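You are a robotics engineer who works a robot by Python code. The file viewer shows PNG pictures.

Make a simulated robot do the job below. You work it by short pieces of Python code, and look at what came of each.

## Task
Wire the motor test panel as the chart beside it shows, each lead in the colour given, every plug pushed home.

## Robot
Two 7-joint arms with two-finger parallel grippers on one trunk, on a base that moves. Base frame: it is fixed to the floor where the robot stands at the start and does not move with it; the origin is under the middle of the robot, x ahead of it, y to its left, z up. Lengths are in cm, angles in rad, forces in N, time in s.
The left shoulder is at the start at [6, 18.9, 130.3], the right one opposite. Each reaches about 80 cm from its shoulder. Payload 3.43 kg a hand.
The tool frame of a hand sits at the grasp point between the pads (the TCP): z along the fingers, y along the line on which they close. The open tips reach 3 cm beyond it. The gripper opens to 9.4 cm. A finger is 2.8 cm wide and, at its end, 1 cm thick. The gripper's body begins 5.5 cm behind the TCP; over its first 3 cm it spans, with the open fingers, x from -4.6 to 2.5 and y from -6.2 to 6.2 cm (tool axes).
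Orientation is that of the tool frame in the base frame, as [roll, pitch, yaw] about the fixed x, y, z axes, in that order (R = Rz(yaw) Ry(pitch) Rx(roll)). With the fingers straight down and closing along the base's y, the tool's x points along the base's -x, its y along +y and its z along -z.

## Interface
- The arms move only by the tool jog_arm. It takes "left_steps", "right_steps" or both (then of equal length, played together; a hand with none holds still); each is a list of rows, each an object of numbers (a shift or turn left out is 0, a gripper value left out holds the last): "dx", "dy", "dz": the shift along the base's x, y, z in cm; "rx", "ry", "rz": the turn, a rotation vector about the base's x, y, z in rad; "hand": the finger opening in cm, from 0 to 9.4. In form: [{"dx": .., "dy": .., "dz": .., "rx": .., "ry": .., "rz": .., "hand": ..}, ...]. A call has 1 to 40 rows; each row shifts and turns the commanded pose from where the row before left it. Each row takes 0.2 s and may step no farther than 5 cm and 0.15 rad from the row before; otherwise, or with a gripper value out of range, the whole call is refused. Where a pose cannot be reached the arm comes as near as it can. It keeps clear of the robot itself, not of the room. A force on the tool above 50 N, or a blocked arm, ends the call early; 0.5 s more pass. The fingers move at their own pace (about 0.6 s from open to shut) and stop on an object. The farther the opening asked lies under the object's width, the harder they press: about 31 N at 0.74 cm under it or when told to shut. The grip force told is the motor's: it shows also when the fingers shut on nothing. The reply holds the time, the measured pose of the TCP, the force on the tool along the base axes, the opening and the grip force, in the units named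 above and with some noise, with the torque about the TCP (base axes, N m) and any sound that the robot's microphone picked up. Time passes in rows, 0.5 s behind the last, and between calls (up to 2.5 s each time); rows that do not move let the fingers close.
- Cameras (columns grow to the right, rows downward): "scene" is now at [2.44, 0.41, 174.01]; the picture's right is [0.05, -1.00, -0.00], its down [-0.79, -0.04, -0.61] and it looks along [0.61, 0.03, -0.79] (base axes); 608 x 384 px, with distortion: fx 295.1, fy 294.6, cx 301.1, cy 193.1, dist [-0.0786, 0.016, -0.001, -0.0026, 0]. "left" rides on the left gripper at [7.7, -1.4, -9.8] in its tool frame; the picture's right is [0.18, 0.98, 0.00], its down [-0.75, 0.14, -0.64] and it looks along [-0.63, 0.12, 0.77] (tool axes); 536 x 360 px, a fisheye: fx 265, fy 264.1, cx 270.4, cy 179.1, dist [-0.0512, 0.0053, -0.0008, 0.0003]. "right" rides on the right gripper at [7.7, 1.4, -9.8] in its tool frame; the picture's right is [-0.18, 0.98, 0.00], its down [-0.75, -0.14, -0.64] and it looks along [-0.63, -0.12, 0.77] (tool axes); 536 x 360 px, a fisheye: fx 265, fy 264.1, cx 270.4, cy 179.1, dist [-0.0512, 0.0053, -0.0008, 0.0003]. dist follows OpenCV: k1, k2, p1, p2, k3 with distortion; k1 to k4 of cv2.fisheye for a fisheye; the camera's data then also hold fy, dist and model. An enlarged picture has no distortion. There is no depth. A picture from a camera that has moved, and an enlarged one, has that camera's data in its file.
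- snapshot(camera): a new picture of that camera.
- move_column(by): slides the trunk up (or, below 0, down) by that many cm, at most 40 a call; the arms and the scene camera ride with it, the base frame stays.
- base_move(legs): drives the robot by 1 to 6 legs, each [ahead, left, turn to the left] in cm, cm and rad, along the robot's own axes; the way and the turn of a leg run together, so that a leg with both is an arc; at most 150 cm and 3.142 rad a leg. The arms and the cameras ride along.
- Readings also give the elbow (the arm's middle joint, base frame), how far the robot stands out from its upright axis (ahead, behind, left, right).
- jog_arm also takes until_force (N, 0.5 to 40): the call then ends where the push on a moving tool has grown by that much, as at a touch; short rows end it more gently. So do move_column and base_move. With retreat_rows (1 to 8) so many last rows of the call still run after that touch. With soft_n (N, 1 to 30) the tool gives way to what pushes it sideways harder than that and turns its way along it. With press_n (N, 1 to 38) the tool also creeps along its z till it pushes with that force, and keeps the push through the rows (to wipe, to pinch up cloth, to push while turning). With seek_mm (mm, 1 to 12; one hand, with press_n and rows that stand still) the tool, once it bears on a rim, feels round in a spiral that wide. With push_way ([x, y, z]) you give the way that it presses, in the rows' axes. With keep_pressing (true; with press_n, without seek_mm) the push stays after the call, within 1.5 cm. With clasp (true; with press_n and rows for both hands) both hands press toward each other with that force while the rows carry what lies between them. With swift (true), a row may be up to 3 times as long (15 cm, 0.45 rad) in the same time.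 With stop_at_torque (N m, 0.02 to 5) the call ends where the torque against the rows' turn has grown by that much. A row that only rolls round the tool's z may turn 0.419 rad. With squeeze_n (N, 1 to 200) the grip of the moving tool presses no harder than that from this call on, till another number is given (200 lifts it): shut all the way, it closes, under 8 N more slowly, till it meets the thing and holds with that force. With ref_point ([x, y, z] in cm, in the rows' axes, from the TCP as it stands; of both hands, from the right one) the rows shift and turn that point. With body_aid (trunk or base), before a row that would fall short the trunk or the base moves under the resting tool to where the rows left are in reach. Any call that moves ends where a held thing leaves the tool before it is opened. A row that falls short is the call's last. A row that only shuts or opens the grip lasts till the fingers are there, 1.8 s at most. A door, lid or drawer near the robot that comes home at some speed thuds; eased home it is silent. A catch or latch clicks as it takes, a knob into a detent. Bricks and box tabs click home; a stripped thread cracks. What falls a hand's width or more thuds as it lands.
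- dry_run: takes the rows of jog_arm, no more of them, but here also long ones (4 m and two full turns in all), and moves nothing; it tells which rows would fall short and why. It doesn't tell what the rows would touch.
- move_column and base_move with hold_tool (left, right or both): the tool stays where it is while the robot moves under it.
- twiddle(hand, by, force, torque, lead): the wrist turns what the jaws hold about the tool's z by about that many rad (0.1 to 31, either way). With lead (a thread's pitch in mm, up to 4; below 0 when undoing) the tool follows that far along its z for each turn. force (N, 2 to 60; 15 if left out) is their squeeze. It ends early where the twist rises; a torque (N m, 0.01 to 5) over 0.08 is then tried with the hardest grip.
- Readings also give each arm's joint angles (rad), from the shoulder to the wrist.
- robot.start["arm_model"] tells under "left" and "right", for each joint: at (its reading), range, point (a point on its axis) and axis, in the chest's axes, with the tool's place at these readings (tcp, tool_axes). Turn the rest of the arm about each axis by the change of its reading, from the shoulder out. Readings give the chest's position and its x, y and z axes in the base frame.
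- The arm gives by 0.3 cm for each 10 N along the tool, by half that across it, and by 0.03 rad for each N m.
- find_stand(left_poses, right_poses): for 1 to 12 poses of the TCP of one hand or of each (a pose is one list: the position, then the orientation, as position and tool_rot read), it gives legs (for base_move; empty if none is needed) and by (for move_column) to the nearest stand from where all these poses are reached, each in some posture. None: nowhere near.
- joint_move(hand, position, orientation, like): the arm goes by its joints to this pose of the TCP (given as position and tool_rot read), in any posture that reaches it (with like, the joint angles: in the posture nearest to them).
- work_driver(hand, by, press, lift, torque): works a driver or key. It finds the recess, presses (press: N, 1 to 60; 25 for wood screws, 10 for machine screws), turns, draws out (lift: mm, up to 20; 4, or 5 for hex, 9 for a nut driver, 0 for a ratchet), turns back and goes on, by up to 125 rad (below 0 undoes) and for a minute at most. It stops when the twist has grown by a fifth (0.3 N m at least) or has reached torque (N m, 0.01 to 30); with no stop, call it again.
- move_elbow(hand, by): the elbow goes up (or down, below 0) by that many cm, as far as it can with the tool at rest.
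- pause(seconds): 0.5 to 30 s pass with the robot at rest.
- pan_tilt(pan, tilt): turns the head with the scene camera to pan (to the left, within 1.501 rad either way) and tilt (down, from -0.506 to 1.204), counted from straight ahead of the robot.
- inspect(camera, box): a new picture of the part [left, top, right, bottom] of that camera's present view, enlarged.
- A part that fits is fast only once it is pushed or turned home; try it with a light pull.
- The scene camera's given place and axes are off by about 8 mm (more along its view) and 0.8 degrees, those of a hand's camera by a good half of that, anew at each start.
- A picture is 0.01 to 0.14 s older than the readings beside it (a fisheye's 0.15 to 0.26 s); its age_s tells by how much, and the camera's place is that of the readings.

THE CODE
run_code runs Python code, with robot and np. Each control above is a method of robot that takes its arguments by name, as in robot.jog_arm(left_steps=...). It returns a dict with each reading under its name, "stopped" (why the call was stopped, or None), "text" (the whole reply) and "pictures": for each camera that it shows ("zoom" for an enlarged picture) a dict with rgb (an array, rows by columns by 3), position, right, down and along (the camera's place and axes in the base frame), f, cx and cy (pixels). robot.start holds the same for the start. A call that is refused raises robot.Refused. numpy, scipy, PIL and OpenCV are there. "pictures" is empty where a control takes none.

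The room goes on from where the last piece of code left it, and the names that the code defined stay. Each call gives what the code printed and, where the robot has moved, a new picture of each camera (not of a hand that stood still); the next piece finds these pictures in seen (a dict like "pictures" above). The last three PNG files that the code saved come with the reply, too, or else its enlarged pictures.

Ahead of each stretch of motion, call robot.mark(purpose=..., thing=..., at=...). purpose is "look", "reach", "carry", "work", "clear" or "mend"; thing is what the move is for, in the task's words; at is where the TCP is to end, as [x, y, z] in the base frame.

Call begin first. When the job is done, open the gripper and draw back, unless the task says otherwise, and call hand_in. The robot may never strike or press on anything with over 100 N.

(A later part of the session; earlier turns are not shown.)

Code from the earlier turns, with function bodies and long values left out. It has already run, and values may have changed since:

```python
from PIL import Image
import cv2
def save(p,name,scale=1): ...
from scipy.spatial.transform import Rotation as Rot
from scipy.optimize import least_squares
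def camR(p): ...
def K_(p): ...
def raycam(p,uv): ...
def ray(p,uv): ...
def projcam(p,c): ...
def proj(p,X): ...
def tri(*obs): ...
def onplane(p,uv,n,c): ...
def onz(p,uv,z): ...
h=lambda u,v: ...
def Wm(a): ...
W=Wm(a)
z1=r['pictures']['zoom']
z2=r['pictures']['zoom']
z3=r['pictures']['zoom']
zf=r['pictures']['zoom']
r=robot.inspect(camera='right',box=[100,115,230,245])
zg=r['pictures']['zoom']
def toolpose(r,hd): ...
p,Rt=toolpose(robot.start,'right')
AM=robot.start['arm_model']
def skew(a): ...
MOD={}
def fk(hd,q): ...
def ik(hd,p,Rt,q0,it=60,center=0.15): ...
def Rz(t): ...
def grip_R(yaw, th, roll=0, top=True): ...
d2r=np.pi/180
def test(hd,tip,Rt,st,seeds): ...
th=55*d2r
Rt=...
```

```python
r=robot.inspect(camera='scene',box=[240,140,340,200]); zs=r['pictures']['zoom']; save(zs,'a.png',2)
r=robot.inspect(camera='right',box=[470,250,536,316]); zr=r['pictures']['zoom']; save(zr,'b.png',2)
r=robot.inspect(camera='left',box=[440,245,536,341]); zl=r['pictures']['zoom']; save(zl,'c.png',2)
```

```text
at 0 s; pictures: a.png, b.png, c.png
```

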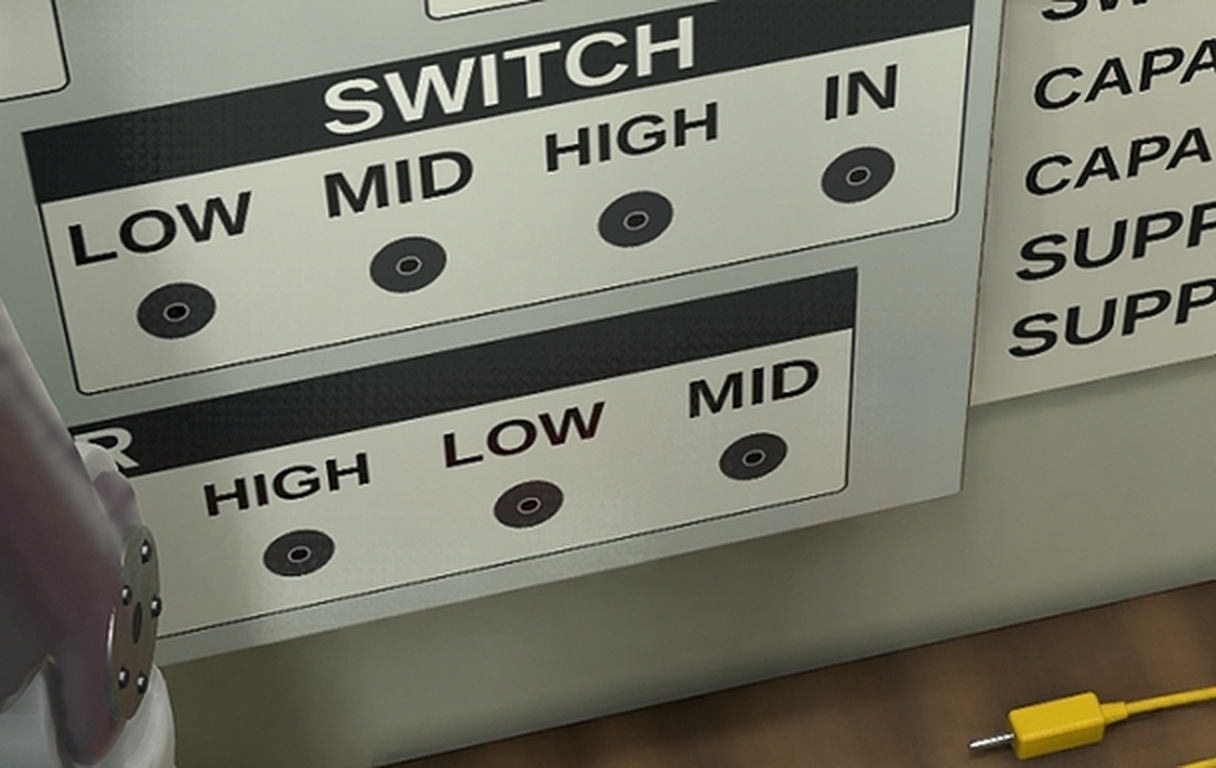

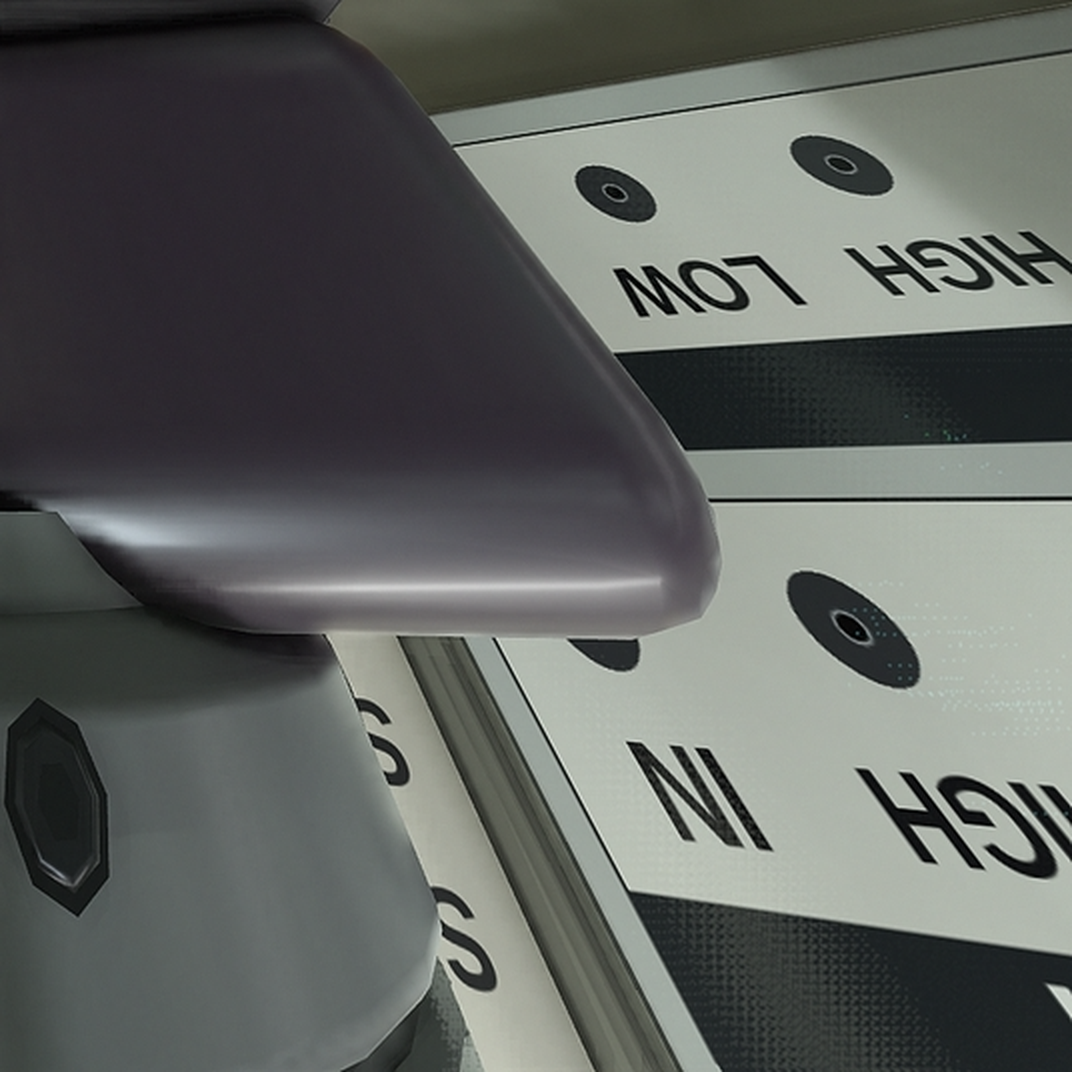

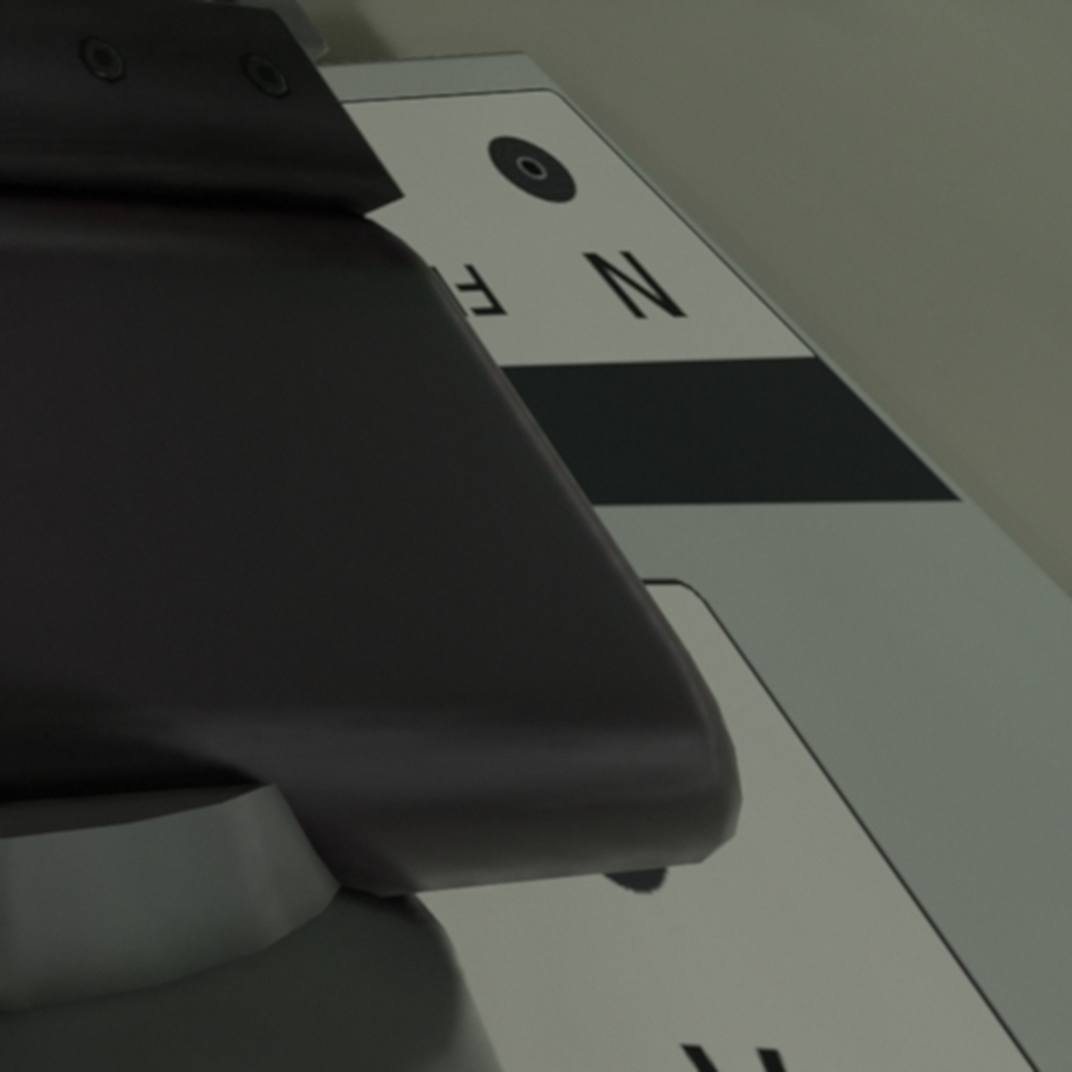

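```python
import scipy.ndimage as ndi
CORR={c:np.zeros(6) for c in ['scene','left','right']}   # camera-frame shift, rotvec
STAND={0:np.zeros(3)}; cur_stand=0
WA=0.316; UP=62.3; ZS=86.5; PH=1.2
def Wn(): return Wm(WA)
def standT(s,par=None):
    d=STAND[s] if par is None else par
    return Rz(d[2]),np.array([d[0],d[1],0])
def fix(p,cam,s=None):
    # corrected camera, in wall axes (u,v,z)
    s=cur_stand if s is None else s
    Rc=camR(p); c=CORR[cam]; o=np.array(p['position'])+Rc@c[:3]; Rc=Rc@Rot.from_rotvec(c[3:]).as_matrix()
    Rs,ts=standT(s); o=Wn()@(Rs@o+ts); Rc=Wn()@Rs@Rc
    q=dict(p); q.update(position=o,right=Rc[:,0],down=Rc[:,1],along=Rc[:,2],raw=p,cam=cam,stand=s); return q
def snap(cam): return fix(robot.snapshot(camera=cam)['pictures'][cam],cam)
def zoom_at(full,X,half):
    cam=full['cam']; uv=proj(full,X)[0]; H,Wd=full['rgb'].shape[:2]
    if not(3<uv[0]<Wd-3 and 3<uv[1]<H-3): return None
    if (np.array(X)-full['position'])@full['along']<=0: return None
    hp=half/np.linalg.norm(np.array(X)-full['position'])*full['f']
    if cam=='scene': hy=max(hp,32); hx=hy*608/384
    else: hx=hy=min(max(hp,45),170)
    x0=np.clip(uv[0]-hx,0,Wd-2*hx); y0=np.clip(uv[1]-hy,0,H-2*hy)
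    r=robot.inspect(camera=cam,box=[int(round(x0)),int(round(y0)),int(round(x0+2*hx)),int(round(y0+2*hy))])
    return fix(r['pictures']['zoom'],cam)
def ortho(z,O,ex,ey,nx,ny):
    I,J=np.meshgrid(np.arange(nx),np.arange(ny))
    P=np.array(O)+I.reshape(-1,1)*np.array(ex)+J.reshape(-1,1)*np.array(ey)
    uv=proj(z,P).astype(np.float32)
    return cv2.remap(np.asarray(z['rgb']).astype(np.uint8),uv[:,0].reshape(ny,nx),uv[:,1].reshape(ny,nx),cv2.INTER_LINEAR)
def find_socket(z,X,span=2.6):
    s=0.025; n=int(2*span/s); O=np.array(X)+[0,span,span]
    im=ortho(z,O,[0,-s,0],[0,0,-s],n,n); g=cv2.GaussianBlur(im.astype(np.float32).mean(2),(0,0),1.2)
    hi=np.percentile(g,80); m=ndi.binary_fill_holes(g<0.62*hi)
    lab,k=ndi.label(m); best=None
    for i in range(1,k+1):
        mm=(lab==i); A=mm.sum()*s*s
        if not 1.7<A<3.4: continue
        c=max(cv2.findContours(mm.astype(np.uint8),cv2.RETR_EXTERNAL,cv2.CHAIN_APPROX_NONE)[0],key=len)[:,0].astype(float)
        (cx,cy),(e1,e2),an=cv2.fitEllipse(c.astype(np.float32))
        rr=np.hypot(c[:,0]-cx,c[:,1]-cy)*s
        if rr.std()>0.045: continue
        dd=np.hypot(cx-n/2,cy-n/2)
        if best is None or dd<best[0]: best=(dd,cx,cy,rr.mean(),rr.std())
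    if best is None: return None,im
    P=O+[0,-s*best[1],-s*best[2]]
    cv2.circle(im,(int(best[1]),int(best[2])),int(best[3]/s),(255,0,0),1)
    return P,im
OBS=[]
def addobs(z,name,P):
    d=(np.array(P)-z['position'])@camR(z); d/=np.linalg.norm(d)
    OBS.append(dict(cam=z['cam'],stand=z['stand'],o=np.array(z['raw']['position'],float),R=camR(z['raw']),d=d,name=name))
SOCK=dict(tIN=(-11.72,121.8),tOUT=(-16.26,121.8),fOUT=(1.13,121.7),sLOW=(-2.54,112),sMID=(-7.97,112),sHIGH=(-13.66,112),sIN=(-19.3,112),mHIGH=(-4.49,102.3),mLOW=(-10.62,102.3),mMID=(-16.54,102.3),mRUN=(10.4,102.3))
def SX(nm): return np.array([UP,*SOCK[nm]])
def mosaic(ims,name,cols=6,size=200):
    if not ims: return
    rows=(len(ims)+cols-1)//cols; M=np.zeros((rows*size,cols*size,3),np.uint8)
    for i,(t,im) in enumerate(ims):
        im=cv2.resize(np.ascontiguousarray(im),(size,size),interpolation=cv2.INTER_AREA); cv2.putText(im,t,(3,14),0,0.45,(255,0,255),1)
        M[i//cols*size:(i//cols+1)*size,i%cols*size:(i%cols+1)*size]=im
    Image.fromarray(M).save(name)
def obs_sockets(cams,names=None,out='a.png',verbose=True):
    ims=[]
    for cam in cams:
        full=snap(cam)
        for nm in (names or SOCK):
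            z=zoom_at(full,SX(nm),3)
            if z is None: continue
            P,im=find_socket(z,SX(nm))
            if P is not None:
                addobs(z,nm,P); ims.append((cam[0]+' '+nm,im))
                if verbose: print(cam,nm,(P-SX(nm))[1:])
    if out: mosaic(ims,out)
zl_=fix(zl,'left'); P=onplane(zl_,h(531,168),[1,0,0],UP); print(P); SOCK['mN']=(P[1],102.3)
obs_sockets(['scene','left','right'])
```

```text
[ 62.3   23.48 102.28]
scene tIN [-0.1  -0.21]
scene tOUT [-0.16 -0.17]
scene sLOW [ 0.01 -0.27]
scene sMID [-0.19 -0.2 ]
scene sHIGH [-0.13 -0.17]
scene sIN [-0.09 -0.11]
scene mHIGH [-0.03 -0.27]
scene mLOW [-0.04 -0.21]
scene mMID [-0.23 -0.12]
left mN [-0.01 -0.02]
right mHIGH [ 0.73 -0.53]
right mLOW [ 0.49 -0.49]
at 0 s; pictures: a.png
```

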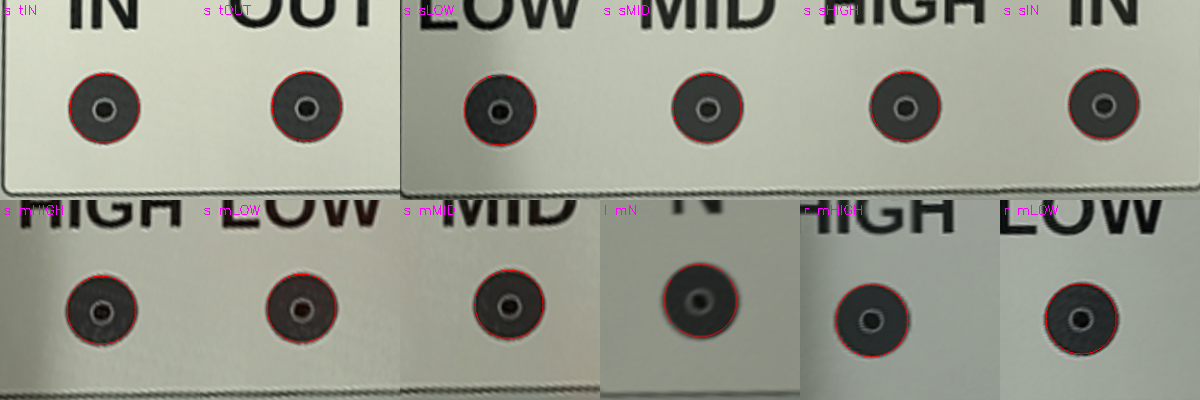

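```python
def colmask(im,col):
    f=cv2.GaussianBlur(im.astype(np.float32),(0,0),1.0); r,g,b=f[...,0]+1,f[...,1]+1,f[...,2]+1
    if col=='r': return (r>2.3*g)&(r>50)
    if col=='y': return (b<0.36*g)&(g>0.66*r)&(r>70)
    if col=='b': return (b>1.3*r)&(b>1.15*g)
    if col=='g': return (g>1.35*r)&(g>1.15*b)
    if col=='w': return (b>0.72*r)&(r>0.9*g)&(f.mean(2)>1.45*np.median(f.mean(2)))
PLUG=dict(r1L=(45.26,19.44),r1R=(46.17,-16.8),w1L=(49.18,20.42),w1R=(50,-14.96),b1L=(46.44,-25.81),b1R=(46.82,-61.3),r2L=(49.63,-22.26),r3L=(52.42,-4.51),r3R=(52.54,-40.49),w2R=(54.69,-31),w2L=(54.3,4.3),y1R=(55.68,-12.97),y1L=(55.5,22.5),g1L=(58.15,-5.37),g1R=(57.4,-41.2),y2L=(59.43,-15.95),y2R=(59.4,-51.72),y3L=(61.79,-25.85))
def PX(nm): return np.array([*PLUG[nm],ZS+PH/2])
def find_plug(z,X,col,span=4.5):
    s=0.04;n=int(2*span/s);O=np.array(X)+[span,span,0]
    im=ortho(z,O,[0,-s,0],[-s,0,0],n,n); m=ndi.binary_fill_holes(colmask(im,col)).astype(np.uint8)
    k=cv2.getStructuringElement(cv2.MORPH_ELLIPSE,(25,25)); m=cv2.morphologyEx(m,cv2.MORPH_OPEN,k)
    lab,kk=ndi.label(m);best=None
    for i in range(1,kk+1):
        mm=lab==i;A=mm.sum()*s*s
        if A<2.8 or A>12: continue
        cy,cx=ndi.center_of_mass(mm);dd=np.hypot(cx-n/2,cy-n/2)
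        if best is None or dd<best[0]: best=(dd,cx,cy,mm,A)
    if best is None: return None,im
    cv2.drawContours(im,cv2.findContours(best[3].astype(np.uint8),cv2.RETR_EXTERNAL,cv2.CHAIN_APPROX_NONE)[0],-1,(0,255,255),1)
    return O+[-s*best[2],-s*best[1],0],im
cand=[];ims=[]
for cam in ['scene','left','right']:
    full=snap(cam)
    for nm in PLUG:
        z=zoom_at(full,PX(nm),5)
        if z is None: continue
        P,im=find_plug(z,PX(nm),nm[0])
        if P is not None: cand.append((z,nm,P)); ims.append((f'{len(cand)-1} {cam[0]} {nm}',im)); print(len(cand)-1,cam,nm,P)
mosaic(ims,'a.png',cols=7,size=180)
```

```text
0 scene r1L [45.36 19.31 87.1 ]
1 scene r1R [ 46.47 -17.02  87.1 ]
2 scene w1R [ 50.35 -15.19  87.1 ]
3 scene b1L [ 46.58 -26.2   87.1 ]
4 scene r2L [ 49.84 -22.8   87.1 ]
5 scene r3L [52.32 -4.74 87.1 ]
6 scene r3R [ 52.7  -40.93  87.1 ]
7 scene w2R [ 54.92 -31.26  87.1 ]
8 scene w2L [56.32  5.32 87.1 ]
9 scene y1R [ 55.91 -13.04  87.1 ]
10 scene g1L [58.33 -5.54 87.1 ]
11 scene g1R [ 57.65 -41.69  87.1 ]
12 scene y2L [ 59.51 -16.25  87.1 ]
13 scene y2R [ 59.74 -51.72  87.1 ]
14 scene y3L [ 62.16 -26.36  87.1 ]
15 left r1L [44.45 17.91 87.1 ]
16 left r1R [ 45.18 -18.26  87.1 ]
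17 left w1L [48.38 20.14 87.1 ]
18 left w1R [ 49.05 -16.82  87.1 ]
19 left b1L [ 45.18 -27.89  87.1 ]
20 left r2L [ 48.53 -24.42  87.1 ]
21 left r3L [51.12 -5.98 87.1 ]
22 left r3R [ 51.25 -42.95  87.1 ]
23 left w2R [ 53.58 -33.28  87.1 ]
24 left w2L [52.6   3.85 87.1 ]
25 left y1L [54.35 21.83 87.1 ]
26 left g1L [57.12 -6.85 87.1 ]
27 left g1R [ 56.25 -43.65  87.1 ]
28 left y2R [ 58.18 -54.6   87.1 ]
29 right b1L [ 44.43 -26.64  87.1 ]
30 right r3L [49.92 -6.11 87.1 ]
31 right w2L [51.51  3.48 87.1 ]
32 right g1L [55.68 -6.93 87.1 ]
at 0 s; pictures: a.png
```

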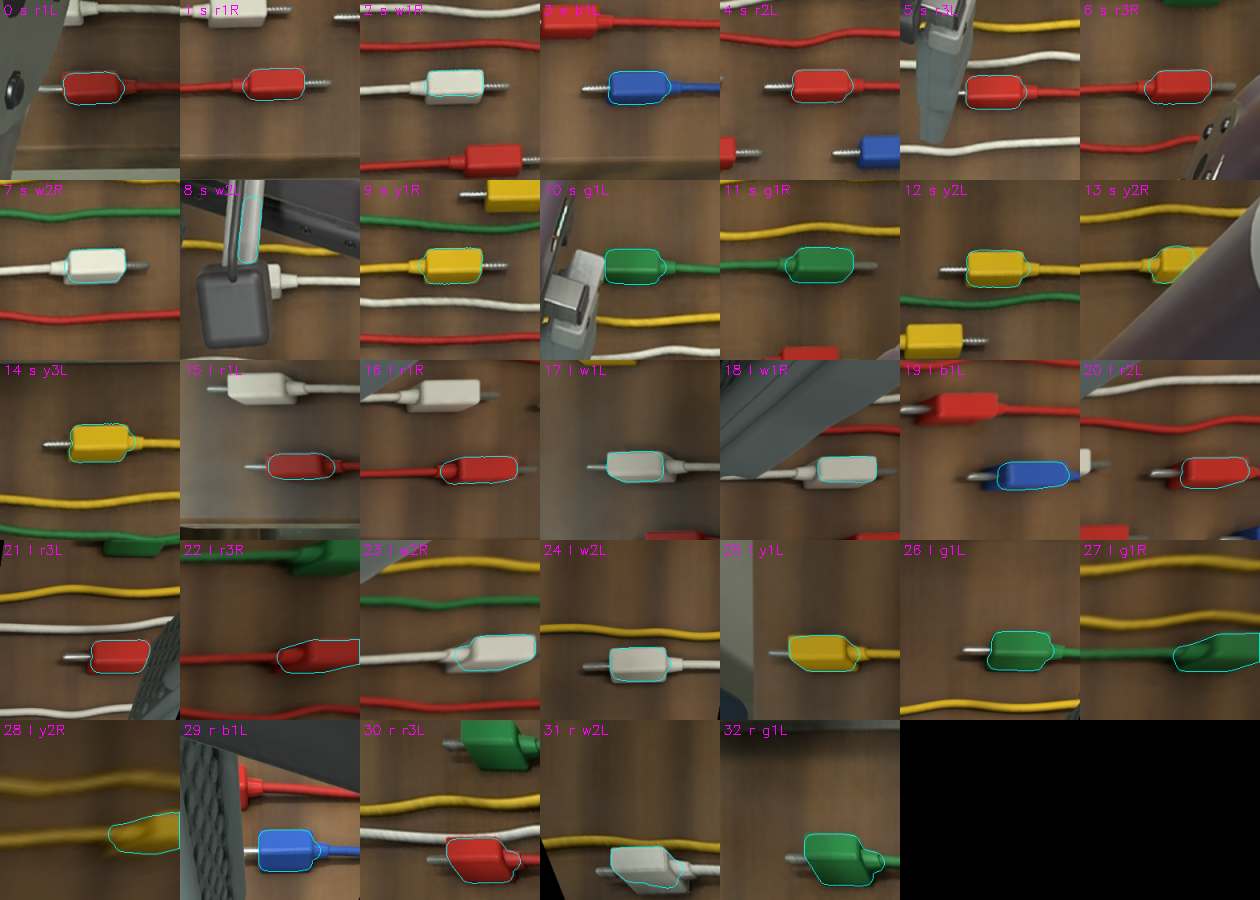

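```python
good=[0,1,2,3,4,5,6,7,9,10,11,12,14,15,16,17,18,20,24,25,26,29,30,32]
for i in good:
    z,nm,P=cand[i]; addobs(z,nm,P); OBS[-1]['sig']=0.15
r=robot.inspect(camera='left',box=[120,95,220,195]); zf2=r['pictures']['zoom']; save(zf2,'a.png',2)
r=robot.inspect(camera='left',box=[320,115,420,215]); zg2=r['pictures']['zoom']; save(zg2,'b.png',2)
```

```text
at 0 s; pictures: a.png, b.png
```

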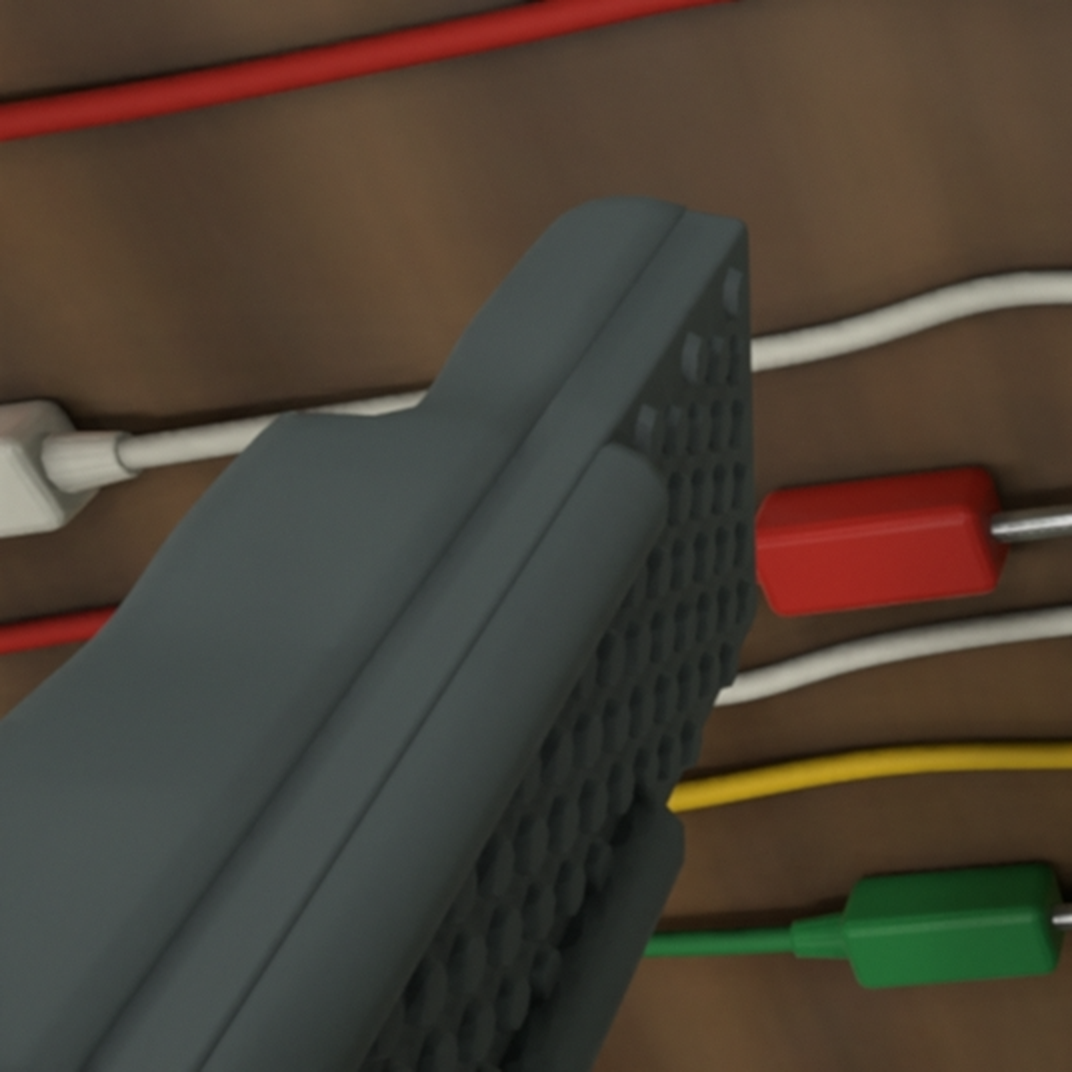

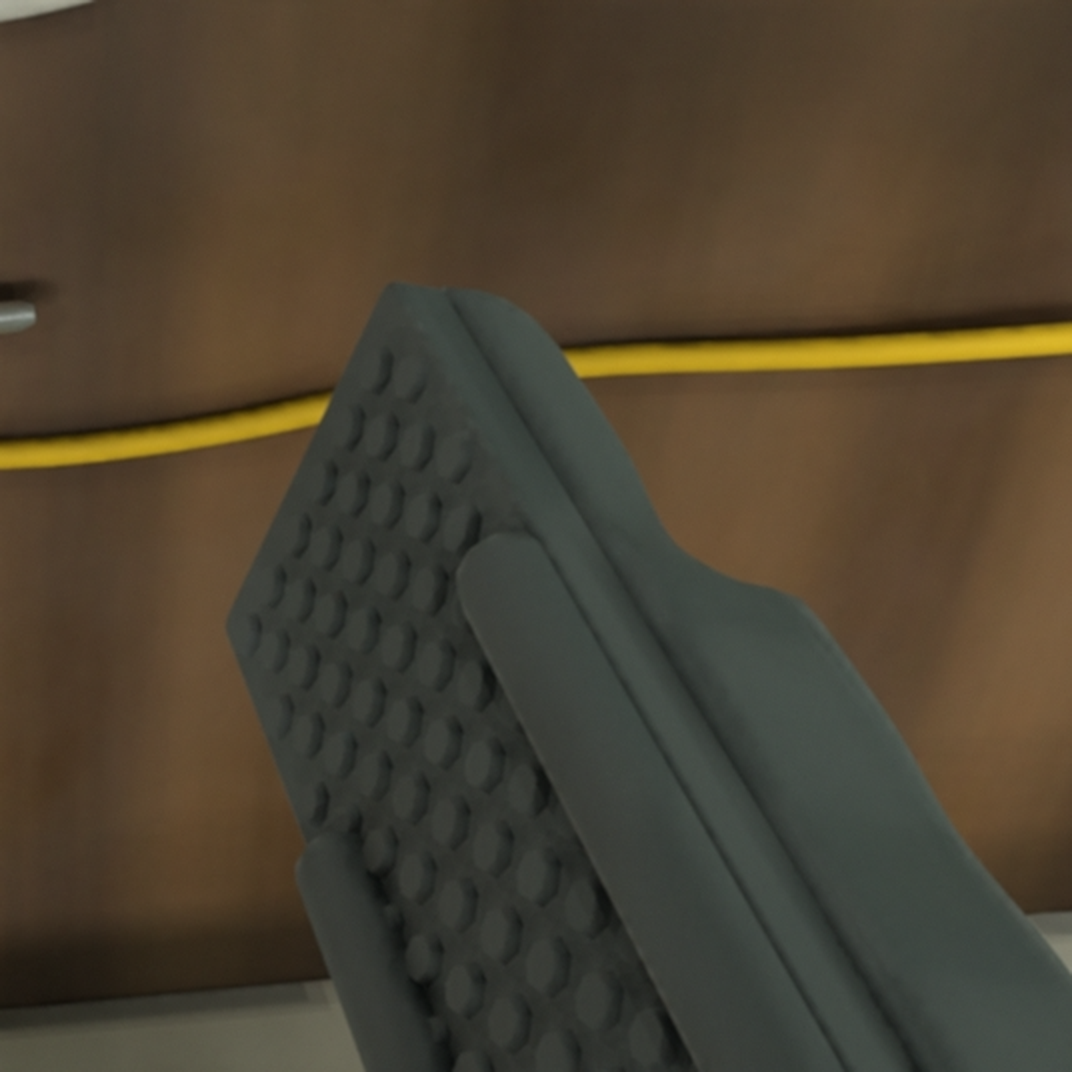

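```python
FOBS=[]
def addfinger(z,hd,r,uv,sx,sy):
    p,Rt=toolpose(r,hd)
    FOBS.append(dict(cam=hd,o=Rt.T@(np.array(z['position'])-p),R=Rt.T@camR(z),d=raycam(z,uv)[0],sx=sx,sy=sy,w=r[hd+'_width']))
st0=robot.start
for z,uv,sx,sy in [(zf,(147,308),1,1),(zf,(136,558),-1,1),(zg,(795,198),1,-1),(zg,(903,444),-1,-1)]: addfinger(z,'right',st0,h(*uv),sx,sy)
for z,uv,sx,sy in [(zf2,(746,221),1,-1),(zf2,(758,612),-1,-1),(zg2,(390,282),1,1),(zg2,(225,625),-1,1)]: addfinger(z,'left',st0,h(*uv),sx,sy)
print(FOBS[0]['o'],FOBS[-1]['o'])
ROW={'t':2,'f':2,'p':2,'s':1,'c':1,'m':0}
ROWZ=np.array([102.3,112,121.7]); FING=np.array([1.35,0.1,3.0]); EXTRA=[]
def bundle(verbose=True):
    global WA,UP,ZS,ROWZ,FING
    socks=sorted({o['name'] for o in OBS if o['name'] in SOCK}); plugs=sorted({o['name'] for o in OBS if o['name'] not in SOCK})
    stands=sorted(s for s in STAND if s>0); cams=['scene','left','right']
    x0=np.r_[np.concatenate([CORR[c] for c in cams]),WA,UP,ZS,ROWZ,FING,[SOCK[s][0] for s in socks],np.ravel([PLUG[p] for p in plugs]),np.ravel([STAND[s] for s in stands])]
    i1=27;i2=i1+len(socks);i3=i2+2*len(plugs)
    def res(x,det=False):
        C={c:x[6*i:6*i+6] for i,c in enumerate(cams)}; CR={c:Rot.from_rotvec(C[c][3:]).as_matrix() for c in cams}
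        wa,up,zs=x[18:21]; rz=x[21:24]; fg=x[24:27]; Ww=Wm(wa)
        LM={s:np.array([up,x[i1+i],rz[ROW[s[0]]]]) for i,s in enumerate(socks)}
        LM.update({p:np.array([x[i2+2*i],x[i2+2*i+1],zs+PH/2]) for i,p in enumerate(plugs)})
        ST={0:(Ww,np.zeros(3))}
        for i,s in enumerate(stands):
            Rs,ts=standT(s,x[i3+3*i:i3+3*i+3]); ST[s]=(Ww@Rs,Ww@ts)
        out=[];D=[]
        for o in OBS:
            c=o['cam'];Rs,ts=ST[o['stand']]
            oo=Rs@(o['o']+o['R']@C[c][:3])+ts; d=Rs@(o['R']@(CR[c]@o['d'])); v=LM[o['name']]-oo
            e=v-d*(v@d); sg=o.get('sig',0.04+0.0012*np.linalg.norm(v)); out.append(e/sg); D.append((c,o['stand'],o['name'],e))
        for o in FOBS:
            c=o['cam']; oo=o['o']+o['R']@C[c][:3]; d=o['R']@CR[c]@o['d']; v=np.array([o['sx']*fg[0],o['sy']*(o['w']/2+fg[1]),fg[2]])-oo
            e=v-d*(v@d); out.append(e/0.04); D.append((c,'f',(o['sx'],o['sy']),e))
        for f in EXTRA: out.append(np.atleast_1d(f(dict(up=up,zs=zs,LM=LM,ST=ST))))
        out+= [C['scene']/[.5,.5,1,.008,.008,.008],C['left']/[.3,.3,.4,.005,.005,.005],C['right']/[.3,.3,.4,.005,.005,.005],(fg-[1.35,0.1,3.0])/[.1,.15,.08]]
        out.append(x[i3:]/np.tile([1,1,.015],len(stands)))
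        return D if det else np.concatenate(out)
    s=least_squares(res,x0,loss='soft_l1',f_scale=2.5,x_scale='jac'); x=s.x
    sd=np.sqrt(np.diag(np.linalg.pinv(s.jac.T@s.jac)))
    for i,c in enumerate(cams): CORR[c]=x[6*i:6*i+6]
    WA,UP,ZS=x[18:21]; ROWZ=x[21:24]; FING=x[24:27]
    for i,nm in enumerate(socks): SOCK[nm]=(x[i1+i],0)
    for nm in SOCK: SOCK[nm]=(SOCK[nm][0],ROWZ[ROW[nm[0]]])
    for i,p in enumerate(plugs): PLUG[p]=tuple(x[i2+2*i:i2+2*i+2])
    for i,st in enumerate(stands): STAND[st]=x[i3+3*i:i3+3*i+3]
    if verbose:
        for i,c in enumerate(cams): print(c,CORR[c][:3],CORR[c][3:]*57.3,'sd',sd[6*i:6*i+3])
        print('WA %.4f UP %.2f ZS %.2f'%(WA,UP,ZS),sd[18:21],'rows',ROWZ,sd[21:24],'fing',FING,{k:v*[1,1,57.3] for k,v in STAND.items()})
        D=res(x,True); D.sort(key=lambda t:-np.linalg.norm(t[3])); print('rms',np.sqrt(np.mean([t[3]@t[3] for t in D]))); 
        for t in D[:5]: print(t)
bundle(); print({k:np.round(v,1).tolist() for k,v in PLUG.items()}); print({k:np.round(v,1).tolist() for k,v in SOCK.items()})
```

```text
[ 7.91  1.43 -9.7 ] [ 7.6  -1.56 -9.71]
scene [0.26 0.3  0.5 ] [-0.34  0.65  0.05] sd [0.45 0.43 0.57]
left [-0.   -0.06  0.36] [ 0.09  0.25 -0.01] sd [0.07 0.09 0.24]
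right [-0.27  0.5  -0.09] [-0.18  0.01  0.21] sd [0.07 0.09 0.25]
WA 0.3267 UP 60.11 ZS 86.33 [0.01 0.33 0.29] rows [102.8  112.4  121.99] [0.26 0.29 0.29] fing [1.4  0.14 3.  ] {0: array([0., 0., 0.])}
rms 0.04362531531387958
('left', 0, 'w1R', array([ 0.03,  0.1 , -0.08]))
('scene', 0, 'w1R', array([-0.03, -0.1 ,  0.01]))
('left', 0, 'r2L', array([ 0.01,  0.06, -0.07]))
('scene', 0, 'r1L', array([ 0.07, -0.02,  0.03]))
('left', 0, 'r1L', array([-0.07,  0.02, -0.  ]))
{'r1L': [44.7, 17.5], 'r1R': [45.1, -18.5], 'w1L': [48.7, 19.6], 'w1R': [49.0, -16.9], 'b1L': [45.1, -27.6], 'b1R': [46.8, -61.3], 'r2L': [48.4, -24.4], 'r3L': [51.1, -6.5], 'r3R': [50.9, -42.4], 'w2R': [53.3, -32.8], 'w2L': [52.7, 3.4], 'y1R': [54.5, -14.8], 'y1L': [54.6, 21.3], 'g1L': [57.0, -7.3], 'g1R': [55.8, -43.3], 'y2L': [58.0, -18.0], 'y2R': [59.4, -51.7], 'y3L': [60.5, -28.1]}
{'tIN': [-13.2, 122.0], 'tOUT': [-17.7, 122.0], 'fOUT': [1.1, 122.0], 'sLOW': [-4.2, 112.4], 'sMID': [-9.7, 112.4], 'sHIGH': [-15.2, 112.4], 'sIN': [-20.7, 112.4], 'mHIGH': [-6.2, 102.8], 'mLOW': [-12.2, 102.8], 'mMID': [-18.2, 102.8], 'mRUN': [10.4, 102.8], 'mN': [20.7, 102.8]}
at 0 s; pictures: none, as the robot has not moved
```

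```python
np.set_printoptions(precision=3)
for i in range(5):
    r=robot.snapshot(camera='left'); p=r['pictures']['left']; print(p['position'],p['right'],r.get('left_position'),r.get('left_tool_rot'))
print(r.keys(), r['text'])
r=robot.dry_run(left_steps=[dict(dx=1)]); print(r)
np.set_printoptions(precision=2)
```

```text
[ 35.65  14.99 109.65] [-0.186  0.983 -0.002] None None
[ 35.65  14.99 109.65] [-0.186  0.983 -0.002] None None
[ 35.65  14.99 109.65] [-0.186  0.983 -0.002] None None
[ 35.65  14.99 109.65] [-0.186  0.983 -0.002] None None
[ 35.65  14.99 109.65] [-0.186  0.983 -0.002] None None
dict_keys(['stopped', 'text', 'taken', 'pictures']) taken
{'stopped': None, 'text': 'every row is in reach', 'every row is in reach': '', 'pictures': {}}
at 0 s; pictures: scene
```

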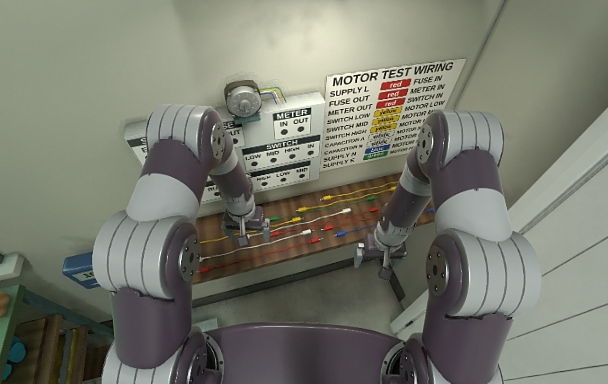

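```python
TH=55*d2r
last=dict(robot.start)
def handpts(p,Rt):
    P=[[x,y,z] for x in(-4.6,2.5) for y in(-6.2,6.2) for z in(-5.5,-12)]+[[x,y,3] for x in(-1.4,1.4) for y in(-2.6,2.6)]+[[x,y,z] for x in(6.3,10.5) for y in(-3.2,3.2) for z in(-8.8,-13)]
    return p+np.array(P)@Rt.T
ch=np.array([0.3,0,130.1])
goal={}
for hd,tip,yaw,seed in [('right',(50,-37,99),-35,[0,.5,.8,1.3,1.2,-.7,2.5]),('left',(44,10.7,97),70,[-.6,.6,1,1,2.2,-1.3,2.5])]:
    Rt=grip_R(yaw*d2r,TH); p=np.array(tip)-3*Rt[:,2]
    q,e,mg=ik(hd,p-ch,Rt,seed); print(hd,q,e,mg); goal[hd]=(p,Rt,q)
    q0=np.array(last[hd+'_joint angles'])
    for t in np.linspace(0,1,9):
        pp,RR,pts,_=fk(hd,q0+(q-q0)*t); H=(handpts(pp,RR)+ch)@Wn().T
        print('  %.2f'%t,pp+ch,'wall max u %.1f min v %.1f min z %.1f'%(H[:,0].max(),H[:,1].min(),H[:,2].min()),'y range',(handpts(pp,RR)+ch)[:,1].min().round(1),(handpts(pp,RR)+ch)[:,1].max().round(1))
print(grip_R(0,TH))
```

```text
right [ 0.25  0.43  1.29  1.28  0.41 -0.83  3.  ] 1.4095031072949038 0.0
  0.00 [ 36.56 -19.18  99.94] wall max u 34.8 min v -37.2 min z 96.9 y range -25.4 -13.0
  0.12 [ 39.19 -20.23  99.13] wall max u 37.6 min v -39.1 min z 95.9 y range -27.8 -12.6
  0.25 [ 41.6  -21.65  98.59] wall max u 38.4 min v -39.6 min z 95.0 y range -28.9 -11.0
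  0.38 [ 43.74 -23.42  98.33] wall max u 38.4 min v -40.3 min z 94.5 y range -28.8 -11.5
  0.50 [ 45.52 -25.5   98.33] wall max u 39.8 min v -44.1 min z 94.4 y range -30.6 -12.9
  0.62 [ 46.88 -27.83  98.59] wall max u 41.4 min v -46.6 min z 94.5 y range -34.0 -15.1
  0.75 [ 47.76 -30.34  99.08] wall max u 40.8 min v -48.0 min z 94.9 y range -36.1 -19.2
  0.88 [ 48.14 -32.95  99.8 ] wall max u 39.9 min v -50.7 min z 96.0 y range -37.0 -22.5
  1.00 [ 47.99 -35.59 100.72] wall max u 38.1 min v -53.3 min z 97.7 y range -39.6 -23.5
left [-0.7   0.79  1.15  0.71  2.17 -1.19  2.63] 3.707149996011364e-14 0.3696548930706771
  0.00 [43.15 16.56 99.92] wall max u 52.5 min v -5.5 min z 96.9 y range 10.4 22.8
  0.12 [48.14 12.33 99.06] wall max u 54.1 min v -9.6 min z 95.5 y range 4.9 20.7
  0.25 [52.37  9.4  98.97] wall max u 57.5 min v -15.7 min z 95.0 y range -0.9 17.0
  0.38 [55.33  7.78 99.31] wall max u 59.0 min v -20.0 min z 95.3 y range -3.2 12.2
  0.50 [56.62  7.27 99.72] wall max u 60.1 min v -21.8 min z 95.5 y range -5.4 13.3
  0.62 [56.    7.53 99.92] wall max u 59.5 min v -21.9 min z 95.7 y range -4.6 13.0
  0.75 [53.44  8.09 99.76] wall max u 56.4 min v -19.2 min z 95.9 y range -3.4 11.9
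  0.88 [49.05  8.5  99.29] wall max u 53.2 min v -19.3 min z 95.9 y range -5.1 12.7
  1.00 [43.16  8.39 98.72] wall max u 47.6 min v -19.5 min z 95.9 y range -5.4 12.3
[[ 0.57  0.    0.82]
 [ 0.   -1.    0.  ]
 [ 0.82  0.   -0.57]]
at 0 s; pictures: none, as the robot has not moved
```

```python
L1,L2,L3=15.85,16.25,27.27; A2=0.214; A3=np.arctan2(25.0,10.93)
A3=(np.pi/2+A3)-2.857   # angle of elbow->wrist relative to forearm axis
def cik(hd,pc,Rc):
    sg=1 if hd=='left' else -1
    w=pc-20.5*Rc[:,2]-np.array([5.76,sg*18.88,0.05]); yaw=np.arctan2(w[1],w[0]); r=np.hypot(w[0],w[1]); zz=w[2]
    ph=np.linspace(1.2,3.4,111); er=r-L3*np.sin(ph+A3); ez=zz-L3*np.cos(ph+A3); D=np.hypot(er,ez)
    c=(D**2-L1**2-L2**2)/(2*L1*L2); ok=np.abs(c)<1; b=np.arccos(np.clip(c,-1,1))
    j2=np.arctan2(er,ez)-np.arctan2(L2*np.sin(b),L1+L2*np.cos(b)); j3=b-A2; j4=ph-j2-j3
    M=Rz(-yaw)@Rc
    ax=np.c_[np.sin(ph),0*ph,np.cos(ph)]; ex=np.c_[np.cos(ph),0*ph,-np.sin(ph)]; ey=np.array([0,1.,0])
    zt=M[:,2]; zx,zy,za=ex@zt,ey@zt+0*ph,ax@zt
    j6=-np.arccos(np.clip(za,-1,1)); t5=np.arctan2(-zy,-zx)
    y5=-np.sin(t5)[:,None]*ex+np.cos(t5)[:,None]*ey; x6=np.cross(y5,zt)
    t7=np.arctan2(y5@M[:,0],x6@M[:,0])
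    Q=np.c_[sg*yaw+0*ph,j2,j3,j4,-sg*t5,j6,-sg*t7]
    lo,hi=MOD[hd]['rng'].T; mg=np.minimum(Q-lo,hi-Q).min(1); mg[~ok]=-9
    mg=np.where(Q[:,6]<0,np.minimum(mg,-(Q[:,6]+np.pi)-0.14),mg)
    i=np.argmax(mg); return Q[i],mg[i]
def ctest(hd,tip,Rt,st):
    ub,vb,hdg,zc=st; p=np.array(tip)-3*Rt[:,2]
    return cik(hd,Rz(-hdg)@(p-np.array([ub,vb,zc])),Rz(-hdg)@Rt)
p,Rt,q=goal['left']; print(cik('left',p-ch,Rt),q)
Rt=grip_R(-70*d2r,TH); q,m=ctest('right',(56,-43,88),Rt,(6,-18,0,120)); print(q,m,fk('right',q)[0]+[6,-18,120]+3*Rt[:,2],np.abs(fk('right',q)[1]-Rt).max())
print('insert margin by (zc,ub) for lateral offsets 8,14,20,28 inside the shoulder; rows bottom|mid|top')
for zc in [112,118,124,130]:
    for ub in [-6,0,5,10]:
        print(zc,ub,*[np.array([ctest('left',(u,18.9-o,z),grip_R(0,TH),(ub,0,0,zc))[1] for o in (8,14,20,28)]) for u,z in((57,103.5),(57,113),(57,122.7))])
print('pick margin, offsets 0,10,20,28 (plug inside the shoulder), plug u 45|53|60')
for zc in [112,118,124,130]:
    for ub in [0,5,10]:
        print(zc,ub,*[np.array([ctest('left',(u,18.9-o,87.7),grip_R(78*d2r,TH),(ub,0,0,zc))[1] for o in (-20,-10,0,10,20,28)]) for u in(45,53,60)])
```

```text
(array([-0.7 ,  0.76,  1.23,  0.6 ,  2.18, -1.22,  2.6 ]), np.float64(0.40340342796750717)) [-0.7   0.79  1.15  0.71  2.17 -1.19  2.63]
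[-0.31  0.69  1.22  0.75  1.85 -1.02  2.57] 0.43482380423351463 [ 56.05 -42.99  88.09] 0.0018967127220958983
insert margin by (zc,ub) for lateral offsets 8,14,20,28 inside the shoulder; rows bottom|mid|top
112 -6 [0.46 0.63 0.77 0.88] [0.59 0.6  0.68 0.79] [0.26 0.43 0.51 0.52]
112 0 [0.29 0.46 0.61 0.78] [0.48 0.51 0.56 0.66] [0.4  0.44 0.49 0.63]
112 5 [0.2  0.36 0.51 0.69] [0.32 0.39 0.48 0.59] [0.23 0.36 0.39 0.5 ]
112 10 [0.14 0.29 0.42 0.61] [0.2  0.26 0.41 0.53] [0.1  0.15 0.31 0.41]
118 -6 [0.41 0.56 0.7  0.92] [0.55 0.69 0.74 0.84] [0.54 0.61 0.65 0.7 ]
118 0 [0.22 0.37 0.52 0.73] [0.37 0.55 0.63 0.73] [0.4  0.45 0.52 0.63]
118 5 [0.13 0.27 0.41 0.6 ] [0.28 0.44 0.53 0.67] [0.34 0.41 0.44 0.55]
118 10 [0.07 0.19 0.31 0.51] [0.22 0.31 0.43 0.61] [0.15 0.25 0.35 0.51]
124 -6 [0.28 0.45 0.61 0.84] [0.43 0.58 0.74 0.89] [0.63 0.66 0.7  0.8 ]
124 0 [0.15 0.31 0.44 0.64] [0.25 0.41 0.56 0.77] [0.52 0.52 0.62 0.67]
124 5 [0.1  0.22 0.35 0.53] [0.17 0.31 0.44 0.65] [0.35 0.4  0.5  0.62]
124 10 [0.02 0.15 0.28 0.46] [0.1  0.24 0.36 0.55] [0.19 0.27 0.42 0.58]
130 -6 [0.19 0.35 0.5  0.71] [0.36 0.54 0.69 0.9 ] [0.49 0.66 0.78 0.84]
130 0 [0.08 0.2  0.34 0.56] [0.22 0.37 0.5  0.71] [0.31 0.47 0.64 0.75]
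130 5 [0.02 0.13 0.25 0.44] [0.11 0.24 0.38 0.6 ] [0.22 0.39 0.53 0.69]
130 10 [-0.03  0.06  0.18  0.35] [0.04 0.17 0.29 0.49] [0.17 0.32 0.45 0.64]
pick margin, offsets 0,10,20,28 (plug inside the shoulder), plug u 45|53|60
112 0 [ 0.41  0.4   0.44  0.53  0.45 -9.  ] [ 0.63  0.62  0.65  0.61  0.29 -9.  ] [ 0.79  0.75  0.72  0.4  -9.   -9.  ]
112 5 [0.28 0.28 0.33 0.41 0.4  0.3 ] [ 0.48  0.48  0.53  0.57  0.45 -9.  ] [ 0.7   0.68  0.67  0.61 -9.   -9.  ]
112 10 [0.16 0.18 0.24 0.31 0.34 0.29] [0.35 0.35 0.4  0.47 0.43 0.21] [ 0.53  0.54  0.57  0.59  0.41 -9.  ]
118 0 [ 0.33  0.33  0.41  0.47  0.45 -9.  ] [ 0.58  0.58  0.58  0.59 -9.   -9.  ] [ 0.72  0.69  0.63 -9.   -9.   -9.  ]
118 5 [0.18 0.21 0.28 0.38 0.4  0.3 ] [ 0.41  0.43  0.49  0.52  0.47 -9.  ] [ 0.63  0.6   0.6   0.62 -9.   -9.  ]
118 10 [0.06 0.08 0.17 0.27 0.34 0.29] [ 0.26  0.29  0.35  0.45  0.43 -9.  ] [ 0.48  0.49  0.53  0.54  0.39 -9.  ]
124 0 [ 0.28  0.31  0.39  0.42  0.45 -9.  ] [ 0.53  0.52  0.52  0.58 -9.   -9.  ] [ 0.67  0.67  0.49 -9.   -9.   -9.  ]
124 5 [ 0.13  0.17  0.26  0.36  0.39 -9.  ] [ 0.38  0.4   0.45  0.47  0.38 -9.  ] [ 0.56  0.56  0.56  0.49 -9.   -9.  ]
124 10 [-0.01  0.03  0.14  0.26  0.32  0.29] [ 0.23  0.25  0.33  0.4   0.43 -9.  ] [ 0.46  0.47  0.48  0.51 -9.   -9.  ]
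130 0 [ 0.31  0.33  0.35  0.39 -9.   -9.  ] [ 0.48  0.47  0.5  -9.   -9.   -9.  ] [ 0.52  0.46 -9.   -9.   -9.   -9.  ]
130 5 [ 0.13  0.17  0.28  0.32  0.38 -9.  ] [ 0.38  0.38  0.4   0.46 -9.   -9.  ] [ 0.53  0.52  0.55 -9.   -9.   -9.  ]
130 10 [-0.02  0.03  0.15  0.26  0.3  -9.  ] [ 0.23  0.26  0.32  0.37  0.42 -9.  ] [ 0.42  0.42  0.44  0.5  -9.   -9.  ]
at 0 s; pictures: none, as the robot has not moved
```

```python
for hd,tip,yaw in [('right',(52,-34,113),-45),('right',(50,-36,115),-55),('left',(38,12,112),72),('left',(36,11,113),75),('left',(34,11,114),80)]:
    Rt=grip_R(yaw*d2r,TH); p=np.array(tip)-3*Rt[:,2]
    q,mg=cik(hd,p-ch,Rt); q0=np.array(last[hd+'_joint angles'])
    HH=np.concatenate([handpts(*fk(hd,q0+(q-q0)*t)[:2])+ch for t in np.linspace(0,1,21)]); H=HH@Wn().T
    print(hd,tip,q,round(mg,2),'wrist',p-20.5*Rt[:,2],'max u %.1f min v %.1f min z %.1f'%(H[:,0].max(),H[:,1].min(),H[:,2].min()),'y',HH[:,1].min().round(1),HH[:,1].max().round(1))
    if hd=='right': print('   min v where u<26',H[H[:,0]<26,1].min())
f=snap('scene')
for uv in [(400,598),(550,561),(700,523)]: print('skirting',onz(f,h(*uv),10))
for uv in [(395,435),(600,392),(790,348)]: print('back',onz(f,h(*uv),ZS))
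zz=fix(zs,'scene'); print('back',onz(zz,h(400,760),ZS),onz(zz,h(1200,583),ZS))
zz=fix(z2,'scene'); print('front',onz(zz,h(10,665),ZS),onz(zz,h(930,420),ZS))
fl=snap('left'); print('back L',onz(fl,h(400,451),ZS),onz(fl,h(800,408),ZS))
print('floor things',onz(fl,h(690,50),0),onz(fl,h(690,50),20))
fr=snap('right'); print(tri((fr,h(842,42)),(f,h(435,637))), onz(fr,h(842,42),0), onz(fr,h(915,45),0))
r=robot.inspect(camera='scene',box=[0,240,230,384]); save(r['pictures']['zoom'],'a.png',2)
r=robot.inspect(camera='right',box=[390,0,510,120]); save(r['pictures']['zoom'],'b.png',1)
r=robot.inspect(camera='left',box=[320,0,500,180]); save(r['pictures']['zoom'],'c.png',1)
```

```text
right (52, -34, 113) [ 0.05  0.08  1.08  1.52  1.09 -0.67  2.64] 0.36 wrist [ 38.39 -20.39 126.48] max u 44.8 min v -50.8 min z 96.9 y -36.4 -9.1
   min v where u<26 -36.440285648997055
right (50, -36, 115) [ 0.04  0.12  0.93  1.61  1.31 -0.74  2.56] 0.43 wrist [ 38.96 -20.23 128.48] max u 44.9 min v -51.6 min z 96.9 y -38.1 -9.1
   min v where u<26 -39.17095694702915
left (38, 12, 112) [-0.77  0.11  1.25  1.18  2.27 -1.3   2.59] 0.41 wrist [ 32.05  -6.31 125.48] max u 57.9 min v -20.9 min z 96.9 y -5.4 22.8
left (36, 11, 113) [-0.81  0.1   1.23  1.2   2.35 -1.35  2.61] 0.39 wrist [ 31.02  -7.59 126.48] max u 57.7 min v -21.4 min z 96.9 y -6.0 22.8
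left (34, 11, 114) [-0.83  0.05  1.26  1.17  2.42 -1.42  2.63] 0.37 wrist [ 30.66  -7.96 127.48] max u 58.2 min v -21.4 min z 96.9 y -5.9 22.8
skirting [65.62 37.83 10.  ]
skirting [64.96 -4.55 10.  ]
skirting [ 64.02 -50.1   10.  ]
back [65.24 18.24 86.33]
back [ 64.55 -18.86  86.33]
back [ 64.74 -57.97  86.33]
back [64.96 -8.81 86.33] [ 64.81 -34.28  86.33]
front [41.78 -7.73 86.33] [ 41.86 -34.01  86.33]
back L [ 64.7  -10.7   86.33] [64.6  17.13 86.33]
floor things [51.84 31.72  0.  ] [49.45 26.42 20.  ]
(array([55.07, 31.43,  0.95]), [0.28, 0.28]) [55.06 31.89  0.  ] [61.03 54.09  0.  ]
at 0 s; pictures: a.png, b.png, c.png
```

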